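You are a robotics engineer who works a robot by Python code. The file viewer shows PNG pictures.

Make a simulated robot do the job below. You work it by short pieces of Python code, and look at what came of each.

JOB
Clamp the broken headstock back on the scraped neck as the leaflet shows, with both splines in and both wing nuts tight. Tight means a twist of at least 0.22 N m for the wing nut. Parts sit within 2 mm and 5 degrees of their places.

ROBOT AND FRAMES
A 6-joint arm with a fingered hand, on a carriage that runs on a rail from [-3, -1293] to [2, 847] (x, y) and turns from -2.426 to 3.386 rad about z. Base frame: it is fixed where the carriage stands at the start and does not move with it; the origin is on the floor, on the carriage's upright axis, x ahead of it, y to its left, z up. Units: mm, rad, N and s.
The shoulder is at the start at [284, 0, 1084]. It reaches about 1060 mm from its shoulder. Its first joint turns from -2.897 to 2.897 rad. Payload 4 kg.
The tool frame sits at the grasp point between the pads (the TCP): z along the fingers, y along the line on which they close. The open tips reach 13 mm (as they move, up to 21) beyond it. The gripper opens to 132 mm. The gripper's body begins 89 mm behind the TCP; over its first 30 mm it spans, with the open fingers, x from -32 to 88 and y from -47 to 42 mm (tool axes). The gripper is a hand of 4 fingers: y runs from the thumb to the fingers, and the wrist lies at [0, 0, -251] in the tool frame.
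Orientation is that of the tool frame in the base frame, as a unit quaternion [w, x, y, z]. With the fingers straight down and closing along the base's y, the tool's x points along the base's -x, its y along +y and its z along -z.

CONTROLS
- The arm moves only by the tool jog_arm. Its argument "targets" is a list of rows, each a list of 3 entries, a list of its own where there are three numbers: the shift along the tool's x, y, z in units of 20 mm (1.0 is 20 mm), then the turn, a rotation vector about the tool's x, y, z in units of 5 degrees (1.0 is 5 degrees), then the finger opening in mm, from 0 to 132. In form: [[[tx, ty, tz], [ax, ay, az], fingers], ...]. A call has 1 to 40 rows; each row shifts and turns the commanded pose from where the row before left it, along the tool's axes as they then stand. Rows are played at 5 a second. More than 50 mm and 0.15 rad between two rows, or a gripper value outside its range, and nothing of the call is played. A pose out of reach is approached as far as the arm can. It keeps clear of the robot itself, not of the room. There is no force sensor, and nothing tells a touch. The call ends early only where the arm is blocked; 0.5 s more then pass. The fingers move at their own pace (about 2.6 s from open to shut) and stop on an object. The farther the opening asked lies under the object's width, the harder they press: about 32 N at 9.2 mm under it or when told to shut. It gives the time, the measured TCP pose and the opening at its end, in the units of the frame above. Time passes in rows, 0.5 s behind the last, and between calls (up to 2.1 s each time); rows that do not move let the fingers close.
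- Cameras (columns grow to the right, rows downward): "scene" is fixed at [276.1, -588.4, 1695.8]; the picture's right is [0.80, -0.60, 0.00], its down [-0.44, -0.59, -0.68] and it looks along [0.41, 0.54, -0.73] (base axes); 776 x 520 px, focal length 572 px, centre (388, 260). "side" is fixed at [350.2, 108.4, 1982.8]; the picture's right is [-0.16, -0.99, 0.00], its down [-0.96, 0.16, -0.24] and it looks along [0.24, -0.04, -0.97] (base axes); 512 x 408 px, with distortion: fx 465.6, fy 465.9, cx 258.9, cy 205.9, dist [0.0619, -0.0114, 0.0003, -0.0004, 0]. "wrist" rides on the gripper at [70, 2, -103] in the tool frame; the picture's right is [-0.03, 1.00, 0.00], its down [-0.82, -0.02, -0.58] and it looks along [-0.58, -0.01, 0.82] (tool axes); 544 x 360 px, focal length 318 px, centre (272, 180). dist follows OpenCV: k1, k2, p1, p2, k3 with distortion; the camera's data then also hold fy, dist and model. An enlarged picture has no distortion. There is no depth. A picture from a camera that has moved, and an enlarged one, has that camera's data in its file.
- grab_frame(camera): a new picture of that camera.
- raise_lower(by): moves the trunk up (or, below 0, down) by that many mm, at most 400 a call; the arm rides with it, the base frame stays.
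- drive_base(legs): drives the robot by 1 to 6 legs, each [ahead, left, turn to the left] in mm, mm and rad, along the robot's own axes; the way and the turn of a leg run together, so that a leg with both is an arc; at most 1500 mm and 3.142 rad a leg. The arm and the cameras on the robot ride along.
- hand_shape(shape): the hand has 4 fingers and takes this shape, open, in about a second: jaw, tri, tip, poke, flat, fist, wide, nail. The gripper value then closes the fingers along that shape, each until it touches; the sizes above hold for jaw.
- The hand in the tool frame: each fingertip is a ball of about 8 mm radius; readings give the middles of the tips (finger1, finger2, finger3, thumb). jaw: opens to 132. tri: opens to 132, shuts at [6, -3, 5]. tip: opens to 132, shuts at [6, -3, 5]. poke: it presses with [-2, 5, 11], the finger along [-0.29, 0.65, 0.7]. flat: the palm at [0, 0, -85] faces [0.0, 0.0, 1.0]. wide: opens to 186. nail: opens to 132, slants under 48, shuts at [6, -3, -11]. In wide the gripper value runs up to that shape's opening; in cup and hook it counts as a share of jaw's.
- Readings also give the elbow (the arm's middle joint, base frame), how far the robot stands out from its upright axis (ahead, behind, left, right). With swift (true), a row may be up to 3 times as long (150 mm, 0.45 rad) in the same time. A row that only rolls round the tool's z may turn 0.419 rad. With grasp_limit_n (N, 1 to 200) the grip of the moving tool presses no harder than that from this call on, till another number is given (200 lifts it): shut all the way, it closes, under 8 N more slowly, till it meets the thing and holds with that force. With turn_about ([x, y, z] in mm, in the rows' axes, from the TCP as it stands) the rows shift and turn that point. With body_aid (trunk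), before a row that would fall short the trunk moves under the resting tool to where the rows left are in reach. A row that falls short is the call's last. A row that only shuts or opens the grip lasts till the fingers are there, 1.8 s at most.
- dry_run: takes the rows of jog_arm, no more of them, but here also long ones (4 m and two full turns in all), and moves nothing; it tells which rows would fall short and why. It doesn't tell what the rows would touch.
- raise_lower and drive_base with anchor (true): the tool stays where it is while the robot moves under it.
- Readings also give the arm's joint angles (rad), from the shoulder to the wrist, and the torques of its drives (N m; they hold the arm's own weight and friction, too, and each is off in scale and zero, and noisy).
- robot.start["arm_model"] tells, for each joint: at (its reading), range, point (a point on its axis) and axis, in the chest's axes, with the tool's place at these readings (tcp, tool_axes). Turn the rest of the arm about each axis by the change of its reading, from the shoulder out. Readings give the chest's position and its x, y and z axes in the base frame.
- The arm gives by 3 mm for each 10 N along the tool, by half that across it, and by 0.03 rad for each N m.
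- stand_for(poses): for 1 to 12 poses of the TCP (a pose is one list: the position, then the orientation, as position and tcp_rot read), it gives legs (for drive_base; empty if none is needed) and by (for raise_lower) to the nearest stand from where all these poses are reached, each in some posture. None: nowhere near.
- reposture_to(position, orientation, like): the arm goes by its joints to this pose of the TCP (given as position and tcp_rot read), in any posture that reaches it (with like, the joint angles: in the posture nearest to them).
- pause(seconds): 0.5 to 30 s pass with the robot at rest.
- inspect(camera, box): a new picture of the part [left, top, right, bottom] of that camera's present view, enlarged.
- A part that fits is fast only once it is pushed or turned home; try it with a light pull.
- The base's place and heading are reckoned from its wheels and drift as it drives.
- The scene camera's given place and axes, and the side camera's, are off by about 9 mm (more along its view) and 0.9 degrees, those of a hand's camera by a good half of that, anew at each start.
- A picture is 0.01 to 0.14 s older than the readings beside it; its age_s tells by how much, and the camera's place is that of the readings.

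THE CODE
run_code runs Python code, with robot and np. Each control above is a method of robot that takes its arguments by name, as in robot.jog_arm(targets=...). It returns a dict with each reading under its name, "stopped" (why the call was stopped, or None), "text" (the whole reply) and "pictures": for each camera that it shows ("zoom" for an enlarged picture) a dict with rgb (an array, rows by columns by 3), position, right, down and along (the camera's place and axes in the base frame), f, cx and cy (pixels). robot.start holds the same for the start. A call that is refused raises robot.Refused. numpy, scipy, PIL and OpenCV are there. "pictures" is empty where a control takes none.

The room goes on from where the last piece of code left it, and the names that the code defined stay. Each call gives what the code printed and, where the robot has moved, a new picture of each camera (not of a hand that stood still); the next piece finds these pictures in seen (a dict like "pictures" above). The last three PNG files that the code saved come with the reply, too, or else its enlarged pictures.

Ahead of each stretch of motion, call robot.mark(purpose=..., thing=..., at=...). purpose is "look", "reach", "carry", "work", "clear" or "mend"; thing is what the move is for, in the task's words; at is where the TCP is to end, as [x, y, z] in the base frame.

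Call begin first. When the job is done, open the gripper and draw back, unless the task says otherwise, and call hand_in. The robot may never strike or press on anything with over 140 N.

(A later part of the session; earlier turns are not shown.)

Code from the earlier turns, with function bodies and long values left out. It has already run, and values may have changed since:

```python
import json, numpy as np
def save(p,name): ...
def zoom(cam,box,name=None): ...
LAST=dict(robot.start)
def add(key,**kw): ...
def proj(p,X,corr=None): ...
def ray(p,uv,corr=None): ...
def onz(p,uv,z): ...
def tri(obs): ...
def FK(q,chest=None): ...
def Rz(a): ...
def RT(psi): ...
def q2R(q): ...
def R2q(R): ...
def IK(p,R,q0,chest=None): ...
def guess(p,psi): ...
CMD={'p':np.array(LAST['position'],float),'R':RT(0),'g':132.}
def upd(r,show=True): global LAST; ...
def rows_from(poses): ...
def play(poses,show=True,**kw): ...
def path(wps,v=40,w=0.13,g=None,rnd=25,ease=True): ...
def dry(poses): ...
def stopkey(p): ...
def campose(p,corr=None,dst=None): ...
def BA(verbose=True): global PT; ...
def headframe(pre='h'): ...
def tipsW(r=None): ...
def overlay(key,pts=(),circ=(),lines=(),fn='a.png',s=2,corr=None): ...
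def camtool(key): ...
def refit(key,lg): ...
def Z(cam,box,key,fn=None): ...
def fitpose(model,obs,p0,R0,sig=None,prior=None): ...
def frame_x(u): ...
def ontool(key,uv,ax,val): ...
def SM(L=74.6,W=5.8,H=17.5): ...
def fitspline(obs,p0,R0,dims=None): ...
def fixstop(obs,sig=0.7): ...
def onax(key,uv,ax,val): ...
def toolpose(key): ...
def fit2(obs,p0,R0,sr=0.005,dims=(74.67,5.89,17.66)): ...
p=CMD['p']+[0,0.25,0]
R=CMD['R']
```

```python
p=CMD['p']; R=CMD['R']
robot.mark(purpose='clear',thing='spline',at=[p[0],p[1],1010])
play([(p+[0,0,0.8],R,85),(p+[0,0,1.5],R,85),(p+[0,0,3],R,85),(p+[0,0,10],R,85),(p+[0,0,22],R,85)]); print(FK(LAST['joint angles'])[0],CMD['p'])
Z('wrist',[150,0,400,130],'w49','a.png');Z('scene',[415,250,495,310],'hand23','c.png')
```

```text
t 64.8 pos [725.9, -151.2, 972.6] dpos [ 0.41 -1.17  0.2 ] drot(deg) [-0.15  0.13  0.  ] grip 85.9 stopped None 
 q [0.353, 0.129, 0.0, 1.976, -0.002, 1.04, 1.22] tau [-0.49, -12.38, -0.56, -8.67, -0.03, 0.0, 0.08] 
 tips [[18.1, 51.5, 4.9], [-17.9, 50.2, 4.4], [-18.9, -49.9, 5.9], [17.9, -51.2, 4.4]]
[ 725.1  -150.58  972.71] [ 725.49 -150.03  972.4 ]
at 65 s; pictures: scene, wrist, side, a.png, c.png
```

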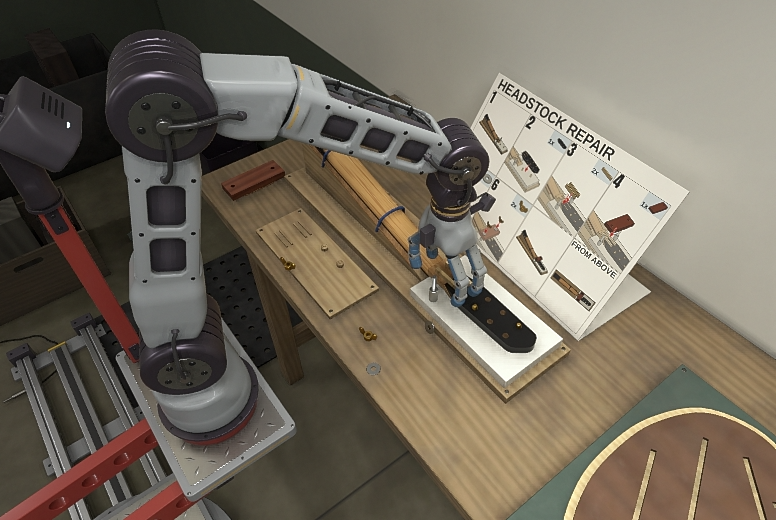

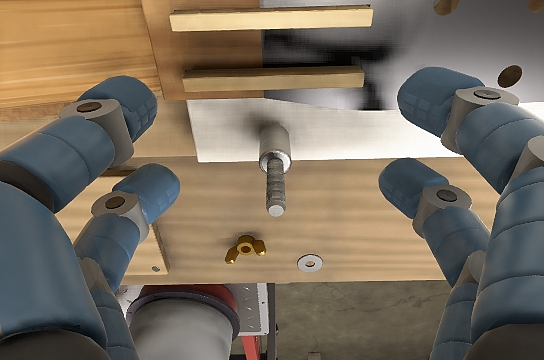

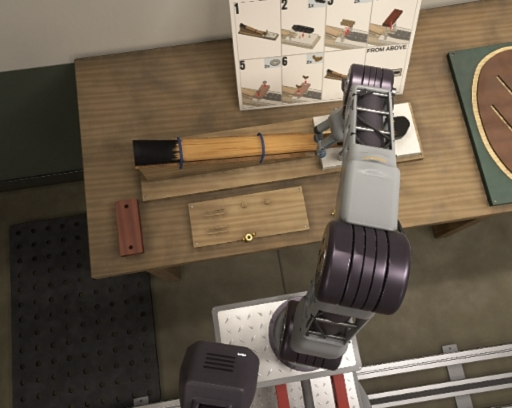

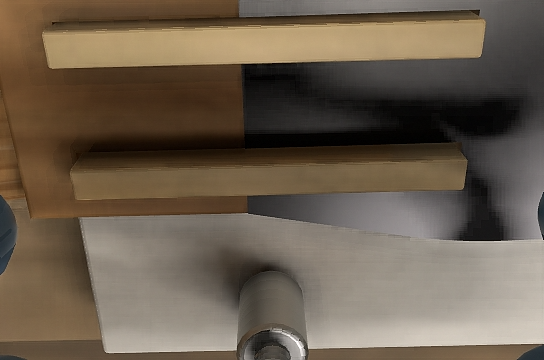

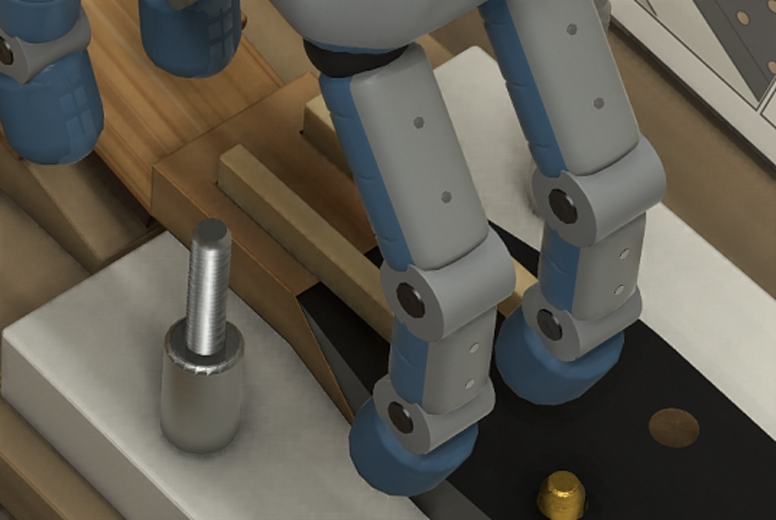

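```python
for uv in [(77,199),(464,189),(50,69),(482,57)]: print(onz('w49',uv,945))
cc=(PT['cN']+PT['cF'])/2; u=PT['cF']-PT['cN']; ang=np.degrees(np.arctan2(u[1],u[0])); print(cc,ang)
p=CMD['p']; R=CMD['R']
play([(p+[0,0,16],R,85),(p+[0,0,40],R,80)],show=False)
robot.mark(purpose='reach',thing='caul',at=[cc[0],cc[1],897])
Rc=RT(-180+ang)
ps=path([([700,-100,1035],RT(-180)),([645,120,1040],RT(-180)),([cc[0],cc[1]-20,990],Rc),([cc[0],cc[1],935],Rc)],g=68,v=42,rnd=22)
print(len(ps)); dry(ps); play(ps); print(FK(LAST['joint angles'])[0],CMD['p'])
Z('wrist',[130,0,430,260],'w50','a.png');Z('scene',[425,255,495,310],'hs4','c.png')
```

```text
[ 739.67 -112.23  945.  ]
[ 739.52 -186.85  945.  ]
[ 762.91 -111.87  945.  ]
[ 762.72 -186.72  945.  ]
[623.51 374.5  900.02] 0.50710717294875
16
every row is in reach
fingertips at the last pose, as now bent (base frame): [[642.0, 329.0, 930.0], [606.0, 328.0, 930.0], [605.0, 418.0, 929.0], [641.0, 421.0, 930.0]]
t 69.4 pos [622.0, 373.7, 934.0] dpos [-1.51 -0.8  -1.  ] drot(deg) [-0.11 -0.12  0.07] grip 67.4 stopped None 
 q [-0.883, 0.267, 0.0, 1.899, -0.005, 0.976, 2.449] tau [0.23, -16.1, -0.36, -8.09, 0.06, -0.17, 0.07] 
 tips [[18.1, 41.6, 4.8], [-17.7, 41.8, 4.4], [-18.1, -41.9, 4.4], [17.7, -42.5, 4.2]]
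[622.94 374.47 935.12] [623.51 374.5  935.  ]
at 69 s; pictures: scene, wrist, side, a.png, c.png
```

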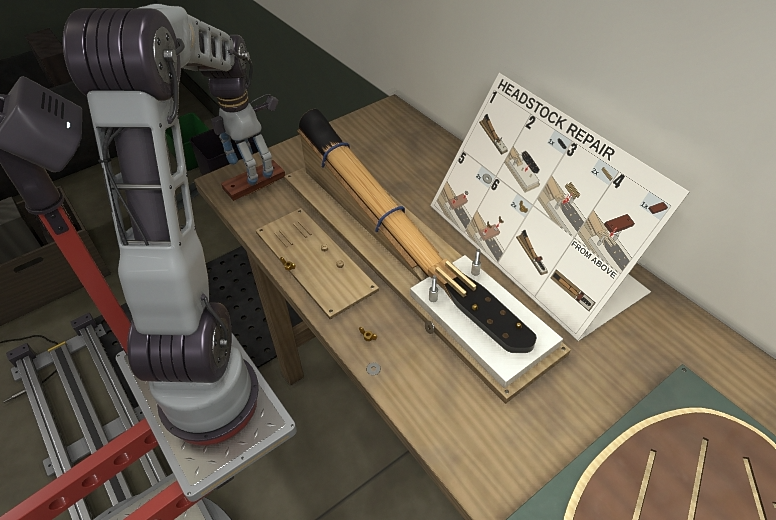

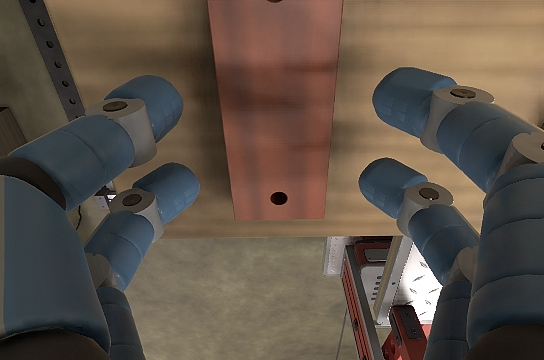

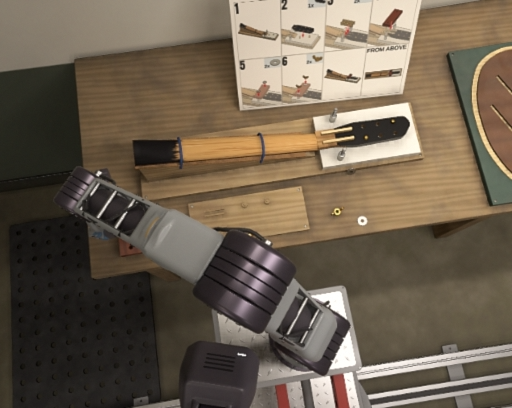

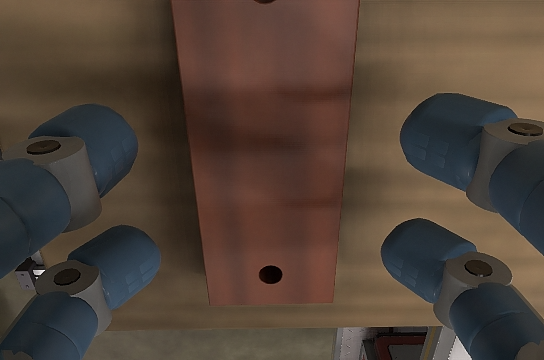

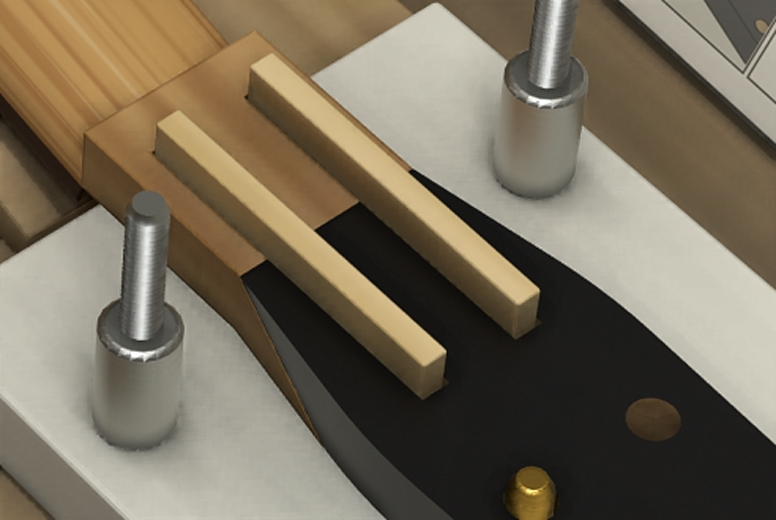

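```python
print([ontool('w50',uv,2,935.12-900.02) for uv in [(271,274.5),(209,304.5),(334,303),(171,5),(359,5)]])
p=CMD['p']; R=CMD['R']; t=np.array([0.3,0,-36.8])
play([(p+t*a,R,64) for a in (0.3,0.62,0.87,1)]+[(p+t,R,36),(p+t,R,36)],grasp_limit_n=14); print(FK(LAST['joint angles'])[0],CMD['p'])
Z('wrist',[130,0,430,290],'w51','a.png');Z('scene',[210,140,310,210],'hand24','c.png')
```

```text
[array([-50.15,   0.45,  35.1 ]), array([-65.71, -26.01,  35.1 ]), array([-66.32,  26.85,  35.1 ]), array([ 46.  , -25.88,  35.1 ]), array([44.61, 26.01, 35.1 ])]
t 71.7 pos [623.7, 374.6, 897.5] dpos [-0.11  0.1  -0.7 ] drot(deg) [-0.11 -0.12  0.07] grip 47.9 stopped None 
 q [-0.883, 0.314, 0.0, 1.944, -0.003, 0.885, 2.449] tau [0.1, -17.33, -0.61, -8.15, -0.04, -0.08, 0.14] 
 tips [[17.9, 30.9, 4.7], [-18.1, 31.0, 5.1], [-18.4, -31.5, 5.3], [17.5, -30.7, 4.3]]
[622.95 375.2  897.7 ] [623.81 374.5  898.2 ]
at 72 s; pictures: scene, wrist, side, a.png, c.png
```

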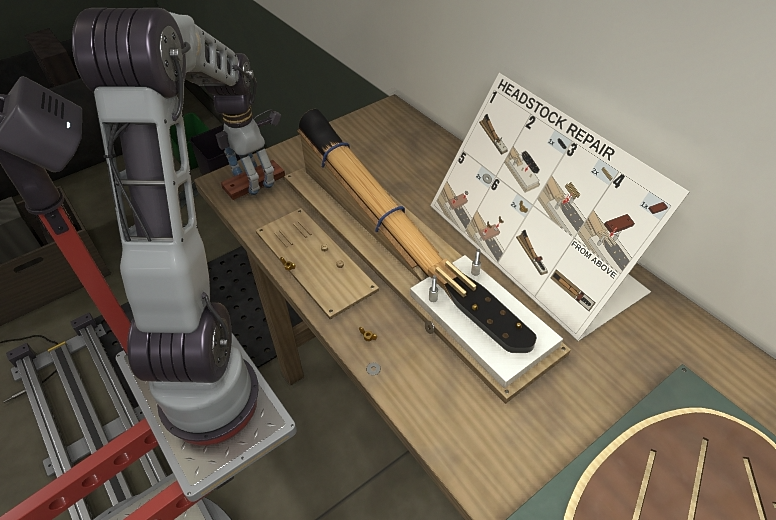

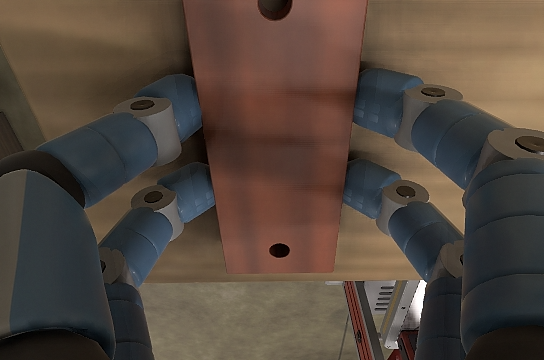

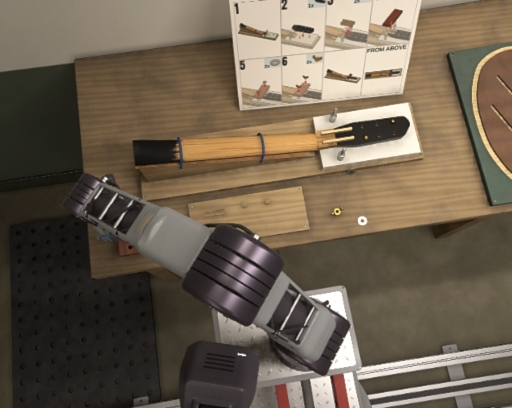

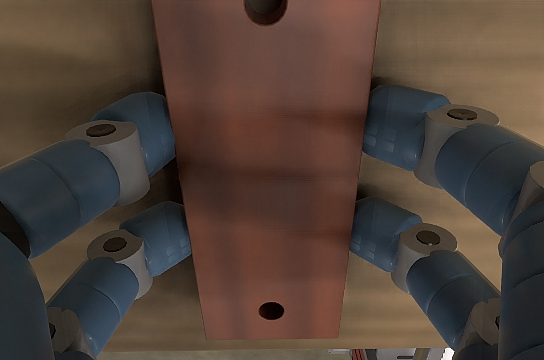

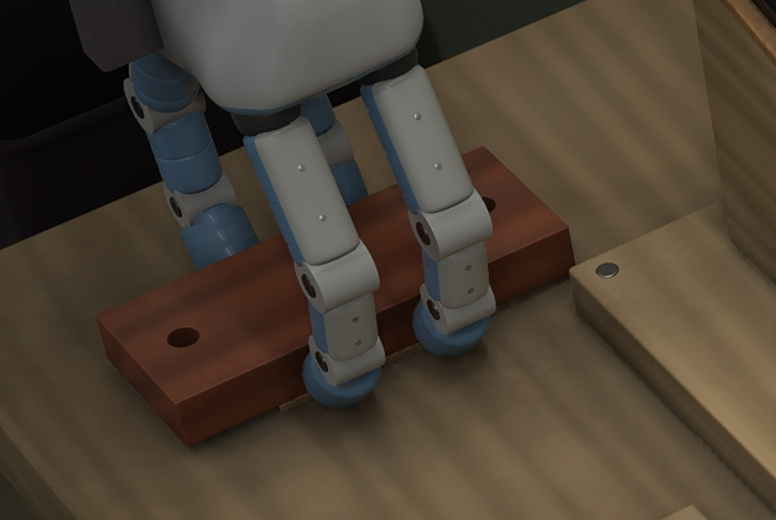

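```python
sc=(PT['stN']+PT['stF'])/2
robot.mark(purpose='carry',thing='caul',at=[sc[0],sc[1],962])
p=CMD['p']; R=CMD['R']
ps=[(p+[0,0,5],R,36),(p+[0,0,17],R,36)]; sv=dict(CMD); CMD.update(p=ps[-1][0])
ps+=path([([621,368,950],R),([620,310,1000],RT(-180)),([630,150,1042],RT(-180)),([742,-122,1036],RT(-180)),([sc[0],sc[1],1020],RT(-180)),([sc[0],sc[1],1002],RT(-180))],v=34,rnd=12,g=36); CMD.update(sv)
print(len(ps)); dry(ps); play(ps); print(FK(LAST['joint angles'])[0],CMD['p'])
Z('wrist',[0,0,544,360],'w52');Z('wrist',[230,0,320,60],'w53','a.png');Z('wrist',[200,225,360,330],'w54','b.png');Z('scene',[405,225,515,320],'hand25','c.png')
```

```text
22
every row is in reach
fingertips at the last pose, as now bent (base frame): [[772.0, -181.0, 997.0], [736.0, -181.0, 997.0], [736.0, -119.0, 997.0], [772.0, -119.0, 997.0]]
t 76.6 pos [753.9, -150.9, 1001.1] dpos [-0.04 -2.12 -0.9 ] drot(deg) [ 0.  0. -0.] grip 47.9 stopped None 
 q [0.33, 0.161, 0.0, 1.852, 0.0, 1.129, 1.241] tau [-0.46, -14.46, -0.41, -9.06, -0.1, -0.13, 0.16] 
 tips [[17.9, 30.9, 4.7], [-18.1, 31.0, 5.1], [-18.4, -31.5, 5.3], [17.5, -30.7, 4.3]]
[ 754.13 -149.43 1001.75] [ 753.94 -148.78 1002.  ]
at 77 s; pictures: scene, wrist, side, a.png, b.png, c.png
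```

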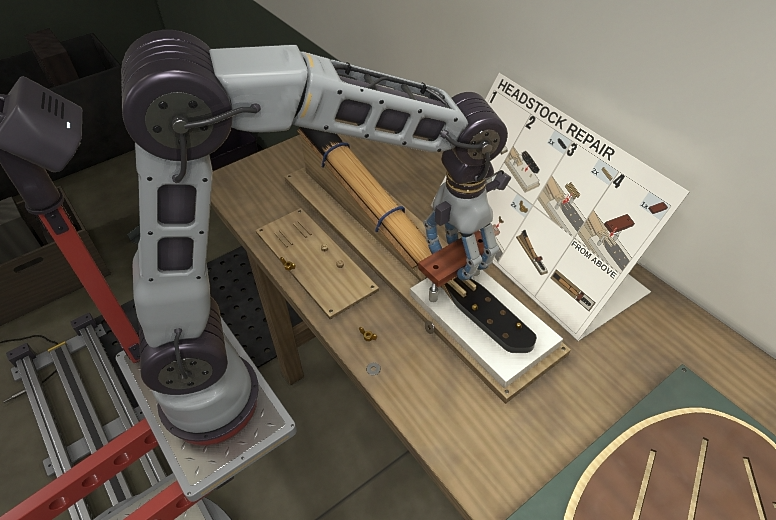

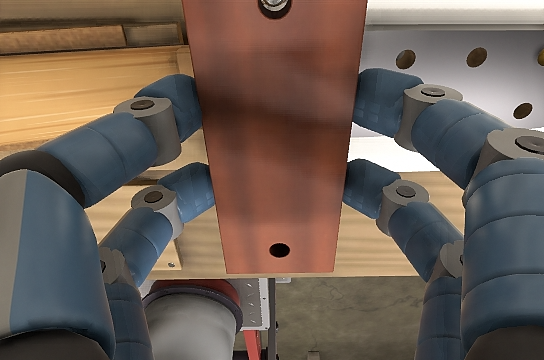

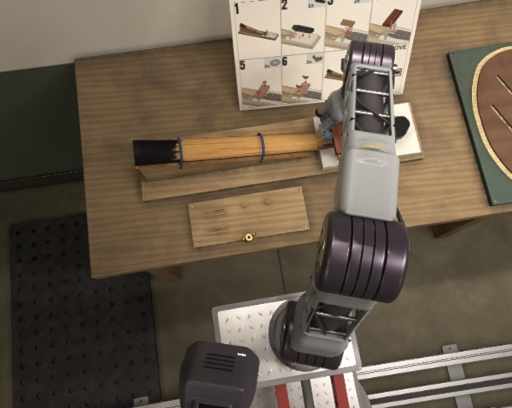

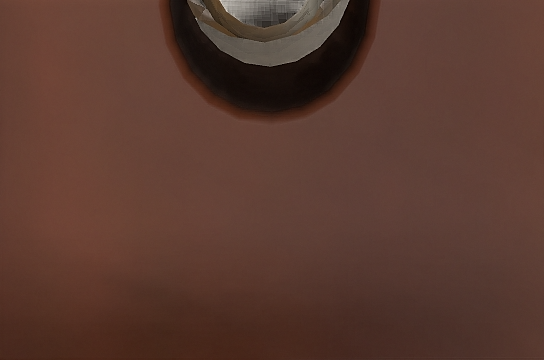

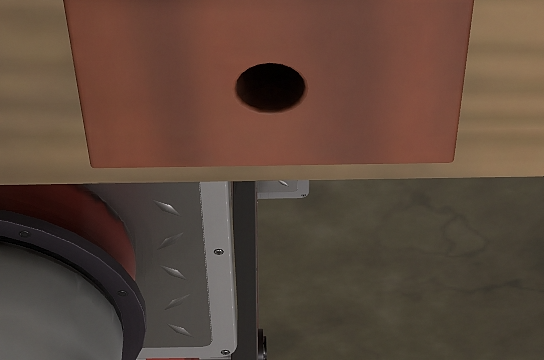

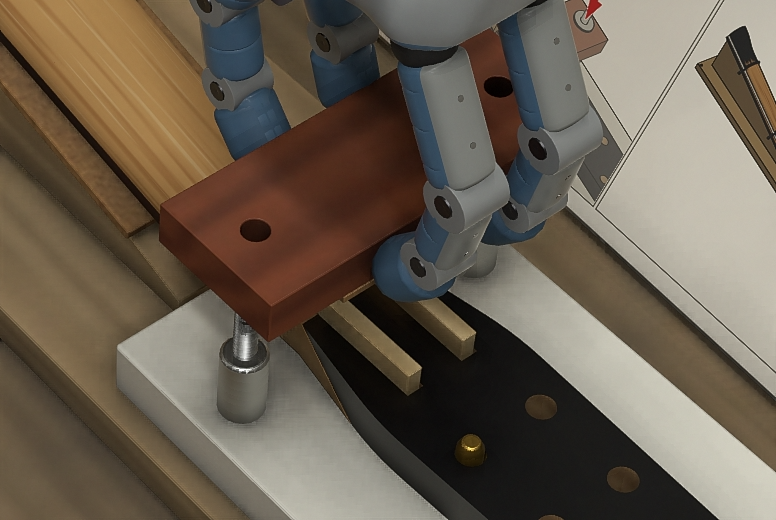

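```python
hN=tri([('w54',(270.5,88)),('hand25',(255.5,230))]); print('near hole',hN,PT['stN'])
print('scene only',onz('hand25',(255.5,230),hN[2]),onz('hand25',(498.5,87),hN[2]))
print('far hole rim',onz('w53',(270,121),hN[2]),onz('w53',(167,5),hN[2]),onz('w53',(373,5),hN[2]),PT['stF'])
print('stud rim pred',proj('w53',PT['stF']+[-3.9,0,-1.5]),proj('w53',PT['stF']+[-3,0,0]),'bottom rim', proj('w53',onz('w53',(270,121),hN[2])-[0,0,17]))
```

```text
near hole [ 704.56 -149.21 1005.33] [ 703.95 -148.7   981.46]
scene only [ 704.56 -149.17 1005.33] [ 803.33 -150.07 1005.33]
far hole rim [ 799.8  -149.08 1005.33] [ 804.72 -144.48 1005.33] [ 804.47 -153.89 1005.33] [ 803.92 -148.87  981.45]
stud rim pred [262.64  40.67] [262.39  26.51] bottom rim [267.5   66.63]
at 77 s; pictures: none, as the robot has not moved
```

```python
p=CMD['p']+[-0.4,0.3,0]; R=CMD['R']
play([(p+[0,0,-z],R,36) for z in (3,6,8.5,11,14,18)]); print(FK(LAST['joint angles'])[0],CMD['p'])
Z('wrist',[230,0,320,60],'w53','a.png');Z('wrist',[200,225,360,330],'w54','b.png');Z('scene',[405,225,515,320],'hand25','c.png')
```

```text
t 78.2 pos [754.5, -150.1, 984.2] dpos [ 0.96 -1.62  0.2 ] drot(deg) [ 0.  0. -0.] grip 47.9 stopped None 
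 q [0.328, 0.173, 0.0, 1.885, 0.0, 1.084, 1.243] tau [0.35, -14.44, 0.04, -9.07, 0.0, -0.1, 0.09] 
 tips [[17.9, 30.9, 4.7], [-18.1, 31.0, 5.1], [-18.4, -31.5, 5.3], [17.5, -30.7, 4.3]]
[ 753.45 -148.22  984.5 ] [ 753.54 -148.48  984.  ]
at 78 s; pictures: scene, wrist, side, a.png, b.png, c.png
```

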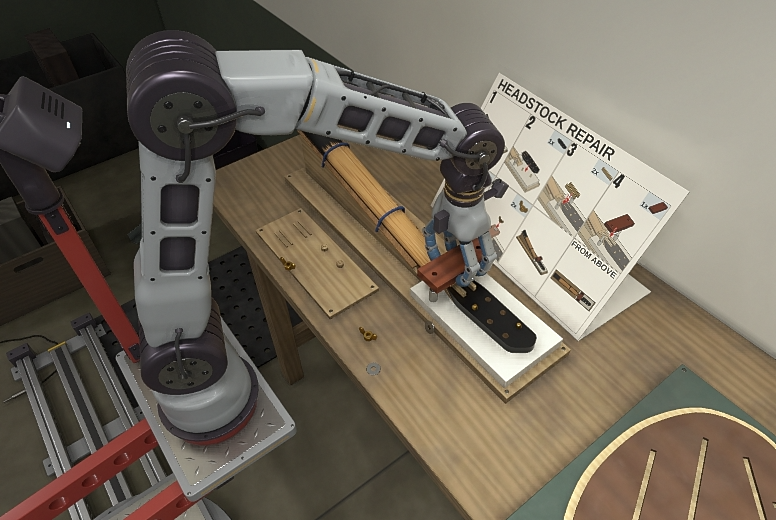

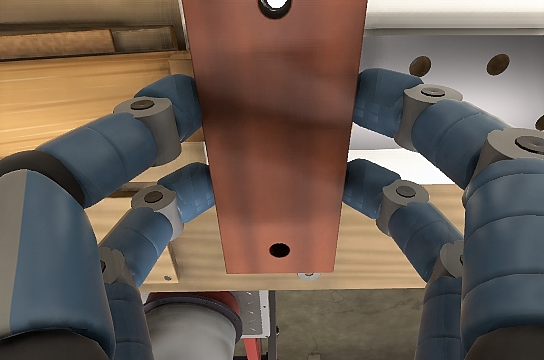

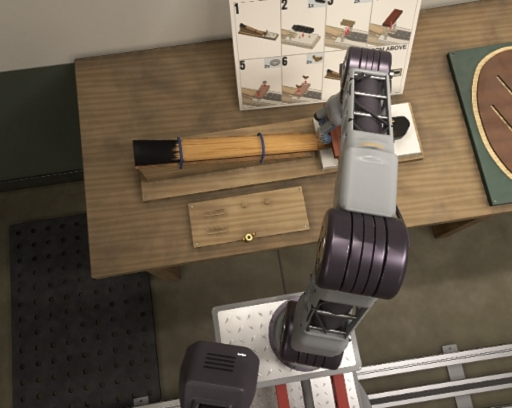

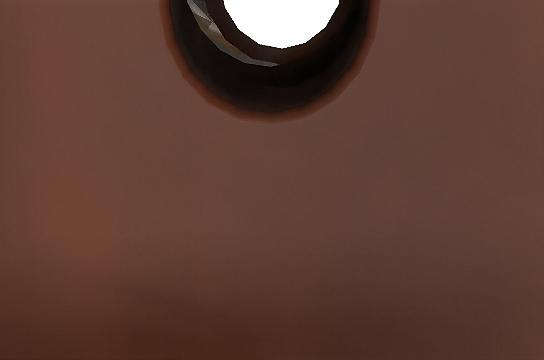

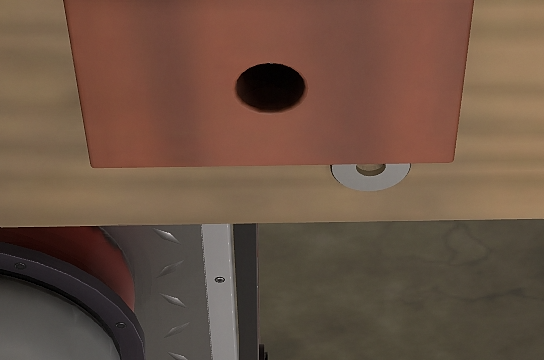

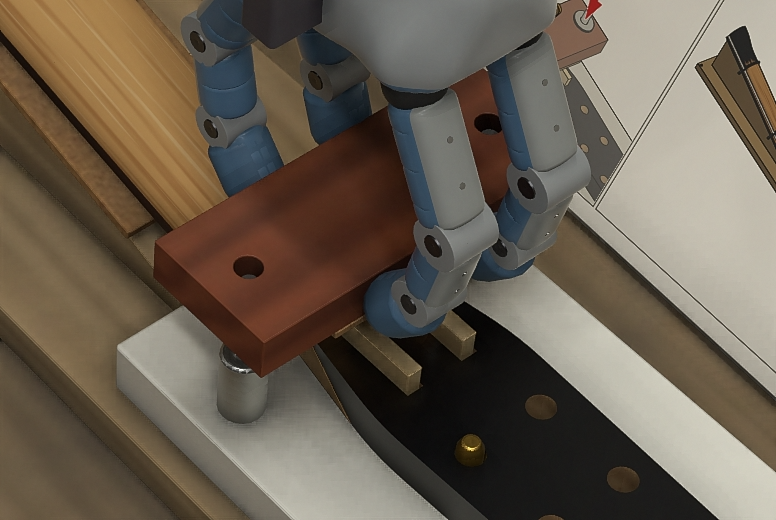

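```python
p=CMD['p']+[0,-0.3,0]; R=CMD['R']
play([(p+[0,0,-z],R,36) for z in (5,11,16,20,22.5,23.8)]); print(FK(LAST['joint angles'])[0],CMD['p'])
Z('wrist',[200,225,360,330],'w54','b.png');Z('scene',[405,235,515,330],'hand26','c.png')
```

```text
t 79.6 pos [752.1, -150.0, 961.8] dpos [-1.44 -1.22  1.6 ] drot(deg) [ 0.   -0.11 -0.  ] grip 47.8 stopped None 
 q [0.33, 0.192, 0.0, 1.923, 0.002, 1.025, 1.239] tau [0.98, -12.3, -0.41, -6.72, -0.22, 0.04, 0.07] 
 tips [[17.9, 30.9, 4.7], [-18.1, 31.0, 5.1], [-18.4, -31.5, 5.3], [17.5, -30.7, 4.3]]
[ 752.91 -148.5   962.62] [ 753.54 -148.78  960.2 ]
at 80 s; pictures: scene, wrist, side, b.png, c.png
```

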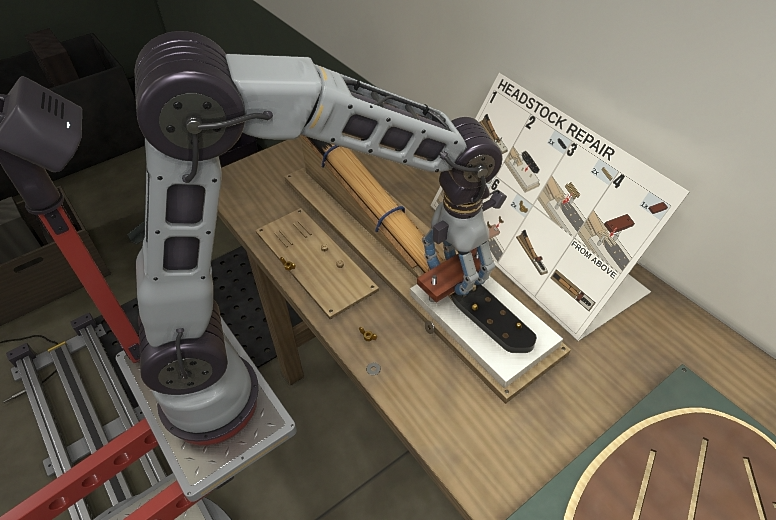

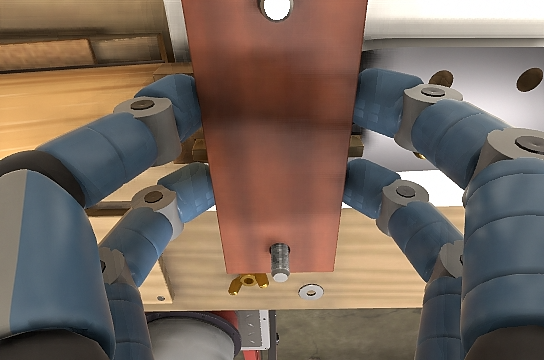

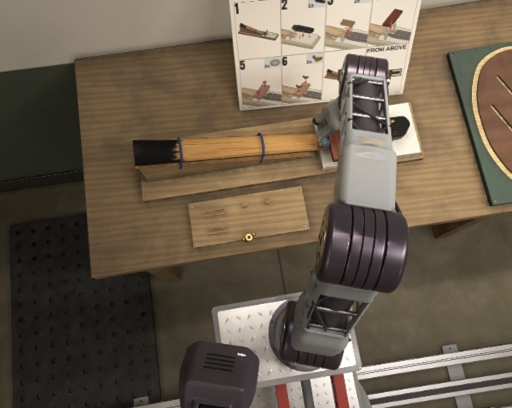

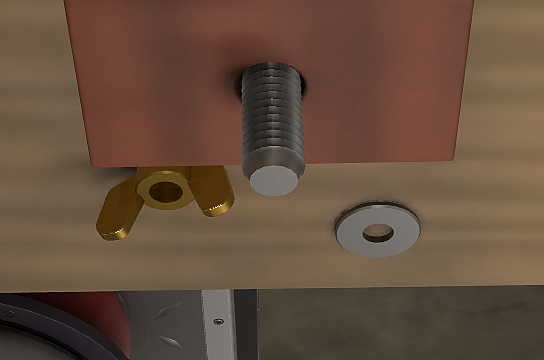

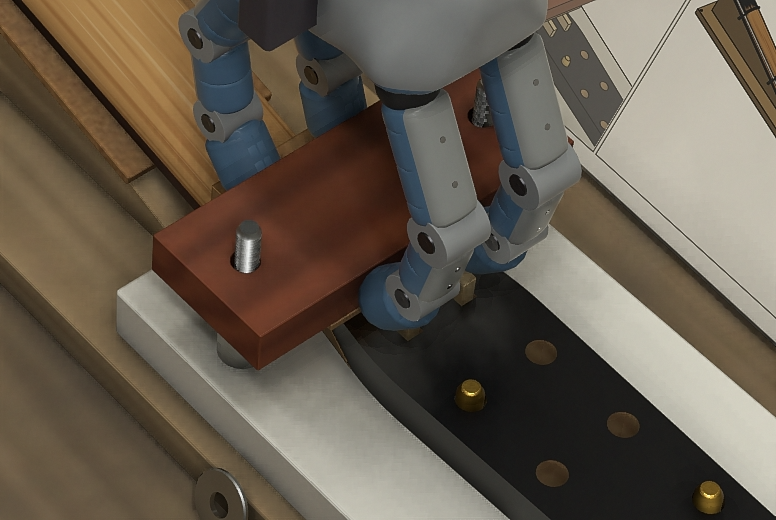

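```python
p=CMD['p']; R=CMD['R']
robot.mark(purpose='clear',thing='caul',at=[p[0],p[1],1010])
play([(p+[0,0,2.5],R,66),(p+[0,0,3.5],R,66),(p+[0,0,5],R,66),(p+[0,0,14],R,66),(p+[0,0,36],R,66),(p+[-15,-2,56],R,66)],show=False)
robot.mark(purpose='reach',thing='washer',at=[557,-178,882])
play(path([([670,-160,1020],R),([600,-172,990],R)],v=42,g=66),show=False)
r=robot.hand_shape(shape='nail'); CMD['g']=132; upd(r); print(r['text'])
Z('scene',[345,235,505,375],'hand27','b.png')
```

```text
t 83.5 pos [599.6, -173.0, 990.9] dpos [-0.4 -1.   0.9] drot(deg) [-0.11 -0.   -0.  ] grip 130.7 stopped None 
 q [0.546, -0.129, 0.0, 2.211, 0.0, 1.059, 1.025] tau [-0.09, -6.5, -0.65, -8.94, -0.01, -0.08, 0.09] 
 tips [[17.4, 73.2, 5.2], [-18.7, 73.9, 4.9], [-18.6, -73.0, 5.2], [17.3, -73.8, 6.3]]
t: 83.5
position: [599.6, -173.0, 990.9]
tcp_rot: [0.001, 1.0, 0.0, 0.0]
grip_width: 130.7
shape: nail
fingertips: [[17.4, 73.2, 5.2], [-18.7, 73.9, 4.9], [-18.6, -73.0, 5.2], [17.3, -73.8, 6.3]]
joint angles: [0.546, -0.129, 0.0, 2.211, 0.0, 1.059, 1.025]
joint torques: [-0.09, -6.5, -0.65, -8.94, -0.01, -0.08, 0.09]
elbow: [300.4, 8.1, 1389.5]
trunk travel left (down, up): [-280.0, 348.0]
robot x, y, heading: [-3.2, 0.4, -0.003]
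stands out: [694.0, 300.0, 1078.0, 1523.0]
chest position: [314.8, 1.0, 965.7]
chest axes: [[1.0, 0.0, 0.0], [0.0, 1.0, 0.0], [0.0, 0.0, 1.0]]
at 84 s; pictures: scene, wrist, side, b.png
```

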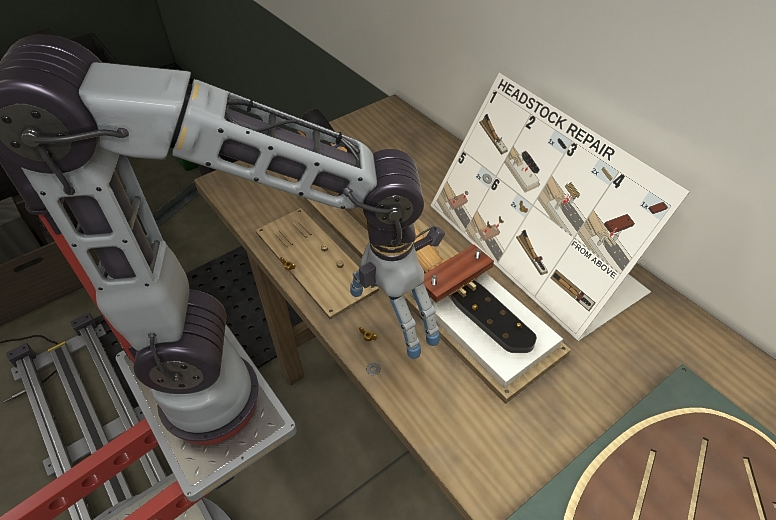

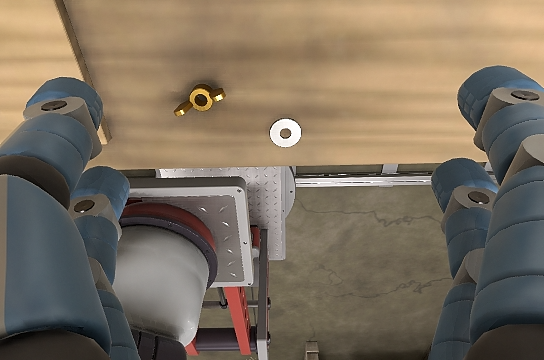

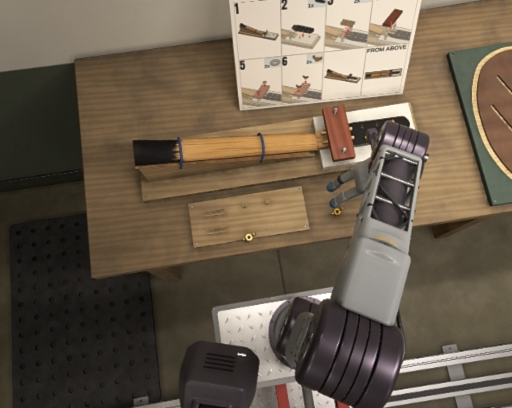

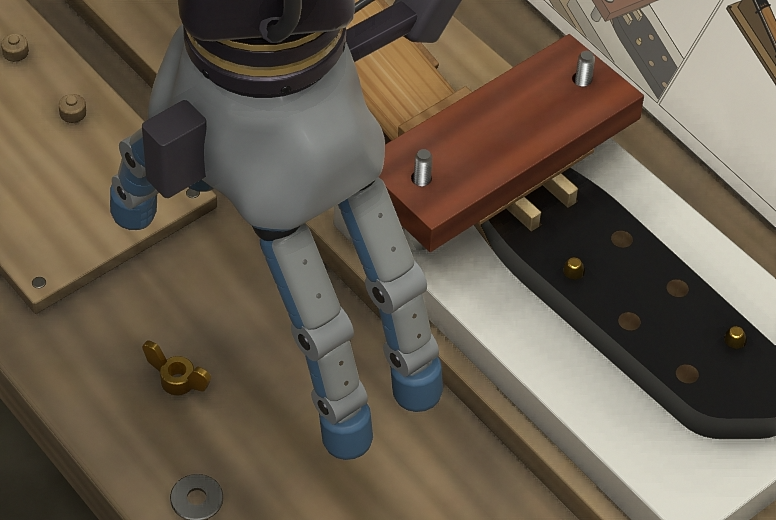

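```python
Z('wrist',[160,60,320,165],'w55','c.png')
R=RT(-180); w=PT['wf']; t=w-R@np.array([6,-3,0.]); t[2]=922
ps=path([([t[0]+8,t[1],950],R),(t,R)],v=14,g=34)
print(len(ps)); dry(ps); play(ps); print(FK(LAST['joint angles'])[0],CMD['p'])
Z('wrist',[170,50,390,200],'w56','a.png');Z('scene',[320,305,430,395],'hand28','b.png')
```

```text
9
every row is in reach
fingertips at the last pose, as now bent (base frame): [[563.0, -257.0, 917.0], [527.0, -257.0, 917.0], [527.0, -110.0, 917.0], [563.0, -109.0, 916.0]]
t 85.9 pos [544.7, -182.3, 922.6] dpos [-0.27 -0.87  0.6 ] drot(deg) [-0.11 -0.   -0.  ] grip 41.6 stopped None 
 q [0.672, -0.133, 0.0, 2.424, 0.0, 0.85, 0.899] tau [-0.03, -5.3, -0.3, -8.05, -0.05, -0.11, 0.13] 
 tips [[18.4, 24.5, -10.6], [-17.7, 23.7, -10.8], [-18.2, -24.8, -10.8], [18.1, -30.2, -10.1]]
[ 543.85 -181.17  922.03] [ 544.97 -181.43  922.  ]
at 86 s; pictures: scene, wrist, side, c.png, a.png, b.png
```

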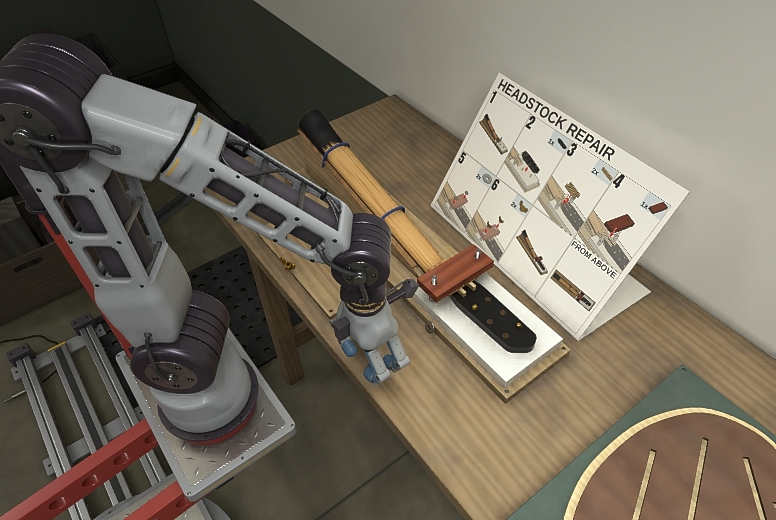

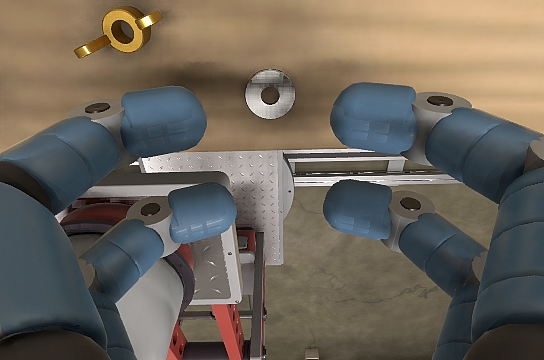

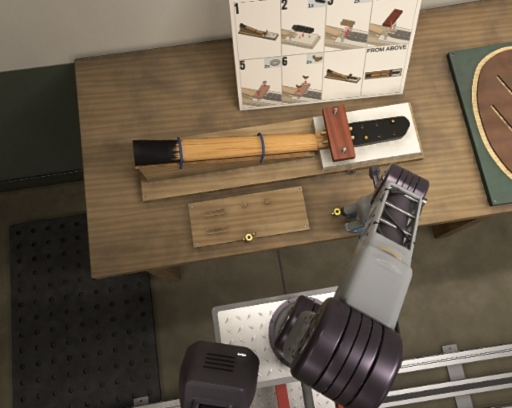

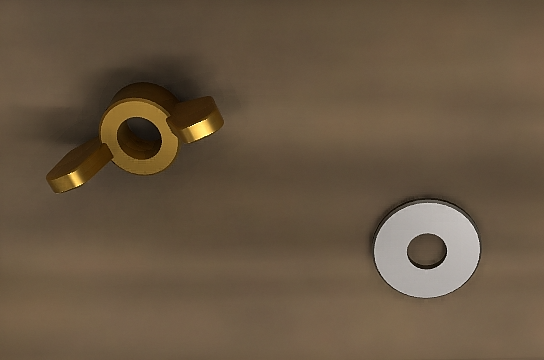

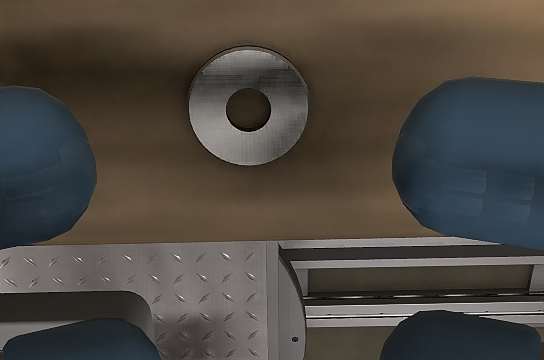

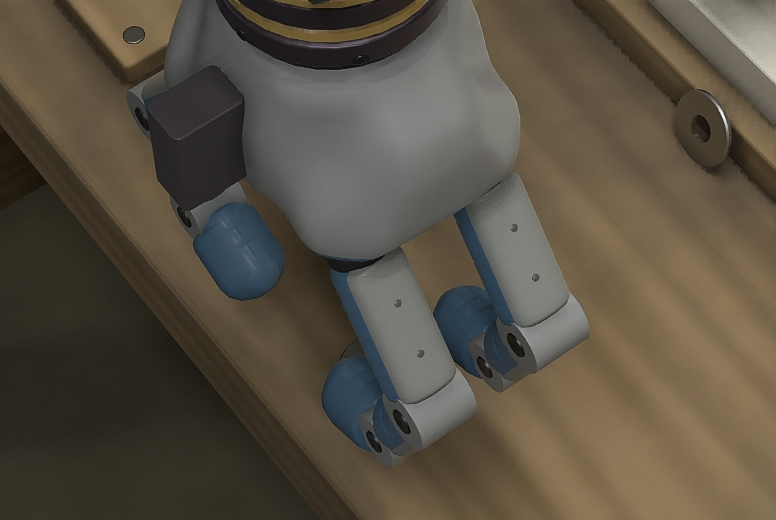

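```python
Z('wrist',[70,70,260,260],'w57','a.png');Z('wrist',[300,70,490,260],'w58','b.png');Z('scene',[335,335,415,390],'hand29','c.png')
add('w55',nut2=(139,138.5),wf=(427,251)); add('w56',wf=(248.5,110))
Z('wrist',[0,0,544,360],'w59')
for uv in [(97,106),(440,100)]: print('near cap',ontool('w59',uv,0,28))
for uv in [(150.5,209),(410,203.5)]: print('far cap',ontool('w59',uv,0,-8))
for uv in [(206.5,117),(331,116)]: print('near inner',ontool('w59',uv,0,18))
for uv in [(237,207),(324,206)]: print('far inner',ontool('w59',uv,0,-18))
print('washer',ontool('w56',(248.5,110),2,922.03-882.3), 'dia',np.linalg.norm(onz('w56',(189,108),882.3)-onz('w56',(308,107),882.3)),'hole',np.linalg.norm(onz('w56',(226,110),882.3)-onz('w56',(271.5,109),882.3)))
```

```text
near cap [ 28.   -50.06 -19.48]
near cap [ 28.    43.33 -21.52]
far cap [ -8.   -43.55 -21.45]
far cap [ -8.    43.45 -21.45]
near inner [ 18.   -23.32  -6.27]
near inner [18.   17.12 -7.93]
far inner [-18.   -16.28  -9.56]
far inner [-18.    17.05 -10.06]
washer [ 7.16 -2.91 39.73] dia 22.959836835603934 hole 8.794793839345356
at 86 s; pictures: a.png, b.png, c.png
```

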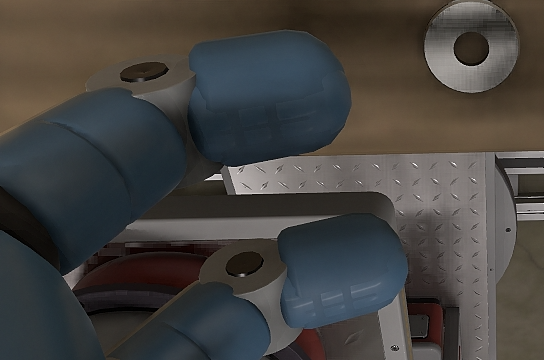

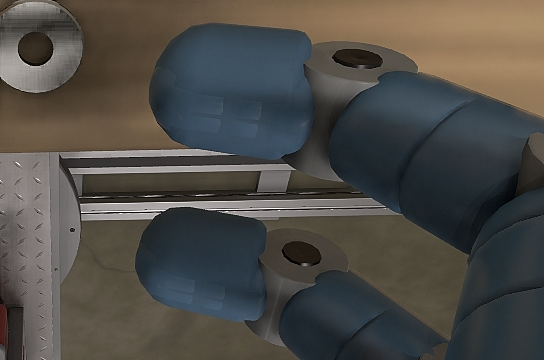

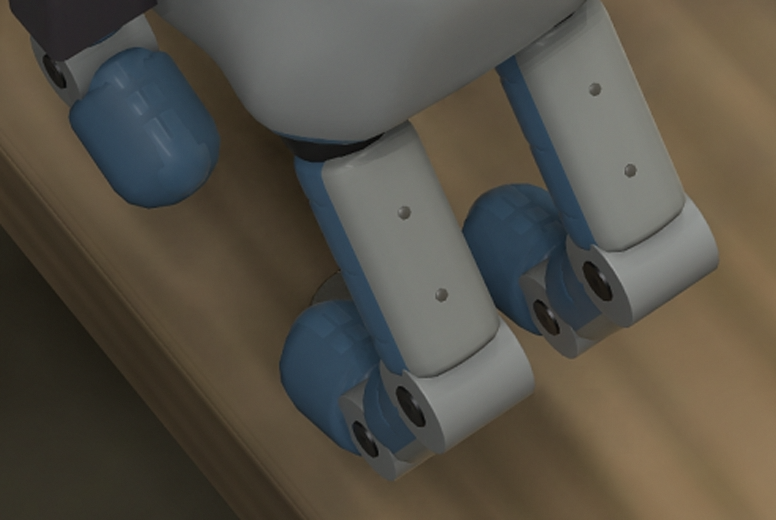

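```python
R=CMD['R']; p=CMD['p']+np.array([-10.8,0,0]); 
ps=[(np.array([CMD['p'][0]-6,p[1],912]),R,34),(np.array([p[0],p[1],899]),R,34),(np.array([p[0],p[1],890]),R,34),(np.array([p[0],p[1],885]),R,34)]
dry(ps); play(ps); print(FK(LAST['joint angles'])[0],CMD['p'])
Z('wrist',[170,20,390,170],'w60','a.png');Z('scene',[330,335,420,400],'hand30','b.png')
```

```text
every row is in reach
fingertips at the last pose, as now bent (base frame): [[552.0, -208.0, 896.0], [516.0, -207.0, 896.0], [516.0, -159.0, 896.0], [552.0, -154.0, 896.0]]
t 87.1 pos [532.6, -183.7, 884.0] dpos [-1.57 -2.27 -1.  ] drot(deg) [-0.11 -0.   -0.  ] grip 34.1 stopped None 
 q [0.696, -0.08, 0.0, 2.499, 0.0, 0.723, 0.874] tau [0.01, -6.78, -0.46, -7.33, -0.09, 0.09, 0.1] 
 tips [[17.8, 24.6, -11.0], [-17.4, 24.8, -11.6], [-18.5, -25.3, -10.6], [17.9, -24.8, -10.2]]
[ 533.15 -181.47  884.64] [ 534.17 -181.43  885.  ]
at 87 s; pictures: scene, wrist, side, a.png, b.png
```

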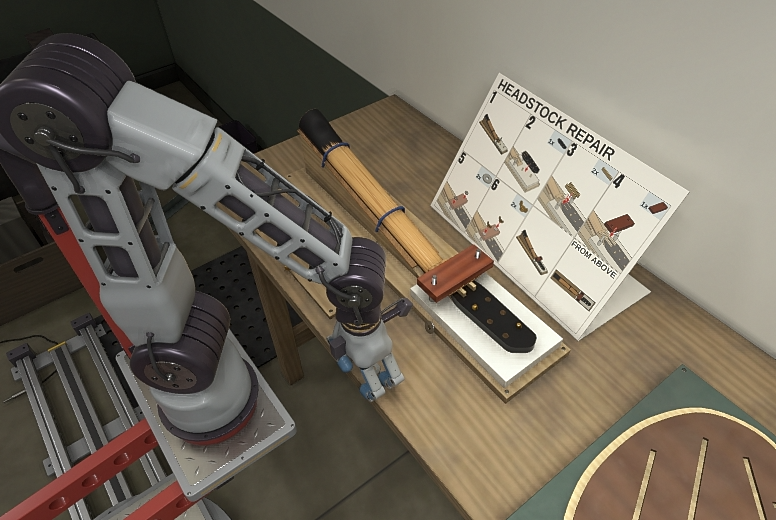

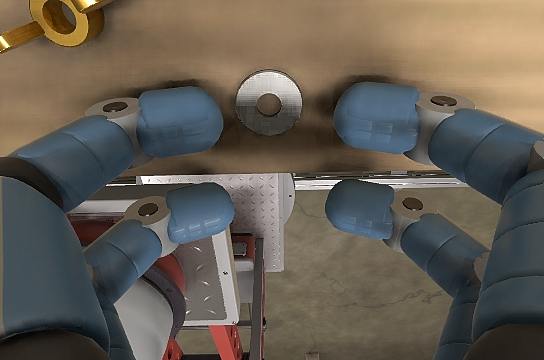

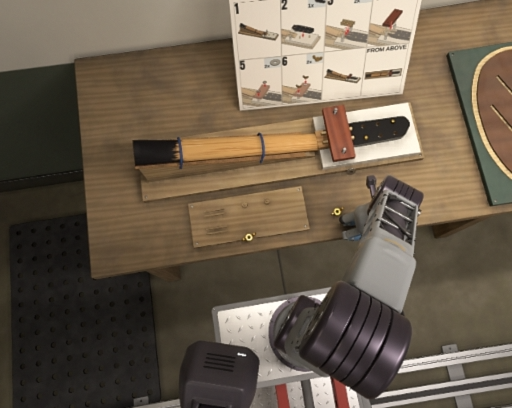

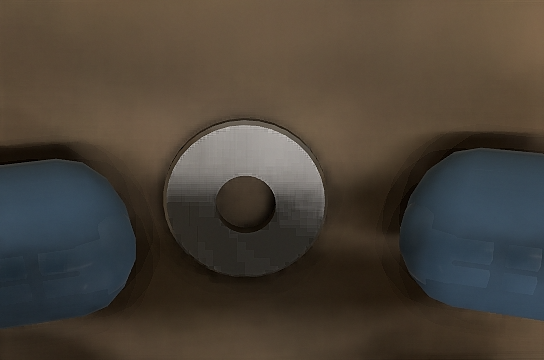

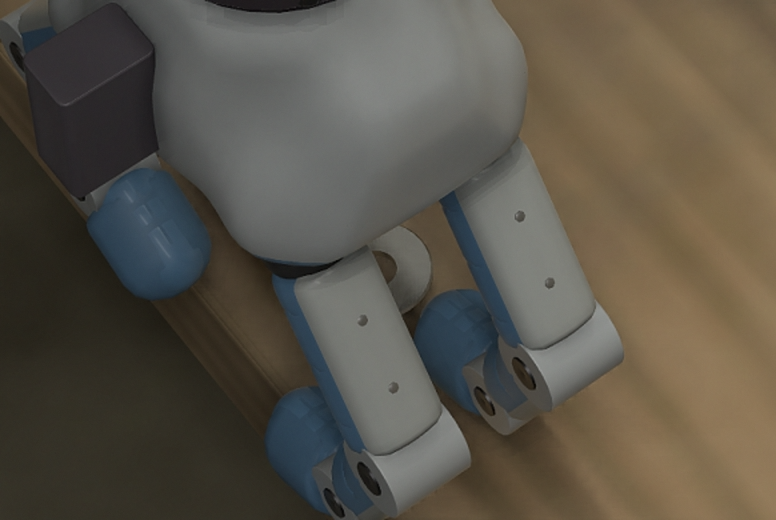

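```python
print('washer',ontool('w60',(246,204),2,884.64-882.3))
R=CMD['R']; p=CMD['p']+np.array([0,3.1,0])
play([(p+[0,0,-1.5],R,34),(p+[0,0,-4],R,34),(p+[0,0,-5.5],R,34)]); print(FK(LAST['joint angles'])[0],CMD['p'])
Z('wrist',[170,20,390,170],'w61','a.png');Z('scene',[330,335,420,400],'hand31','b.png')
```

```text
washer [18.04 -2.83  2.34]
t 87.9 pos [533.8, -179.5, 879.7] dpos [-0.37 -1.17  0.2 ] drot(deg) [-0.11 -0.   -0.  ] grip 34.1 stopped None 
 q [0.688, -0.073, 0.0, 2.51, 0.0, 0.705, 0.883] tau [-0.05, -6.15, -0.17, -6.63, 0.05, -0.1, 0.03] 
 tips [[17.8, 24.6, -11.0], [-17.4, 24.8, -11.6], [-18.5, -25.3, -10.6], [17.9, -24.8, -10.2]]
[ 533.42 -178.66  879.61] [ 534.17 -178.33  879.5 ]
at 88 s; pictures: scene, wrist, side, a.png, b.png
```

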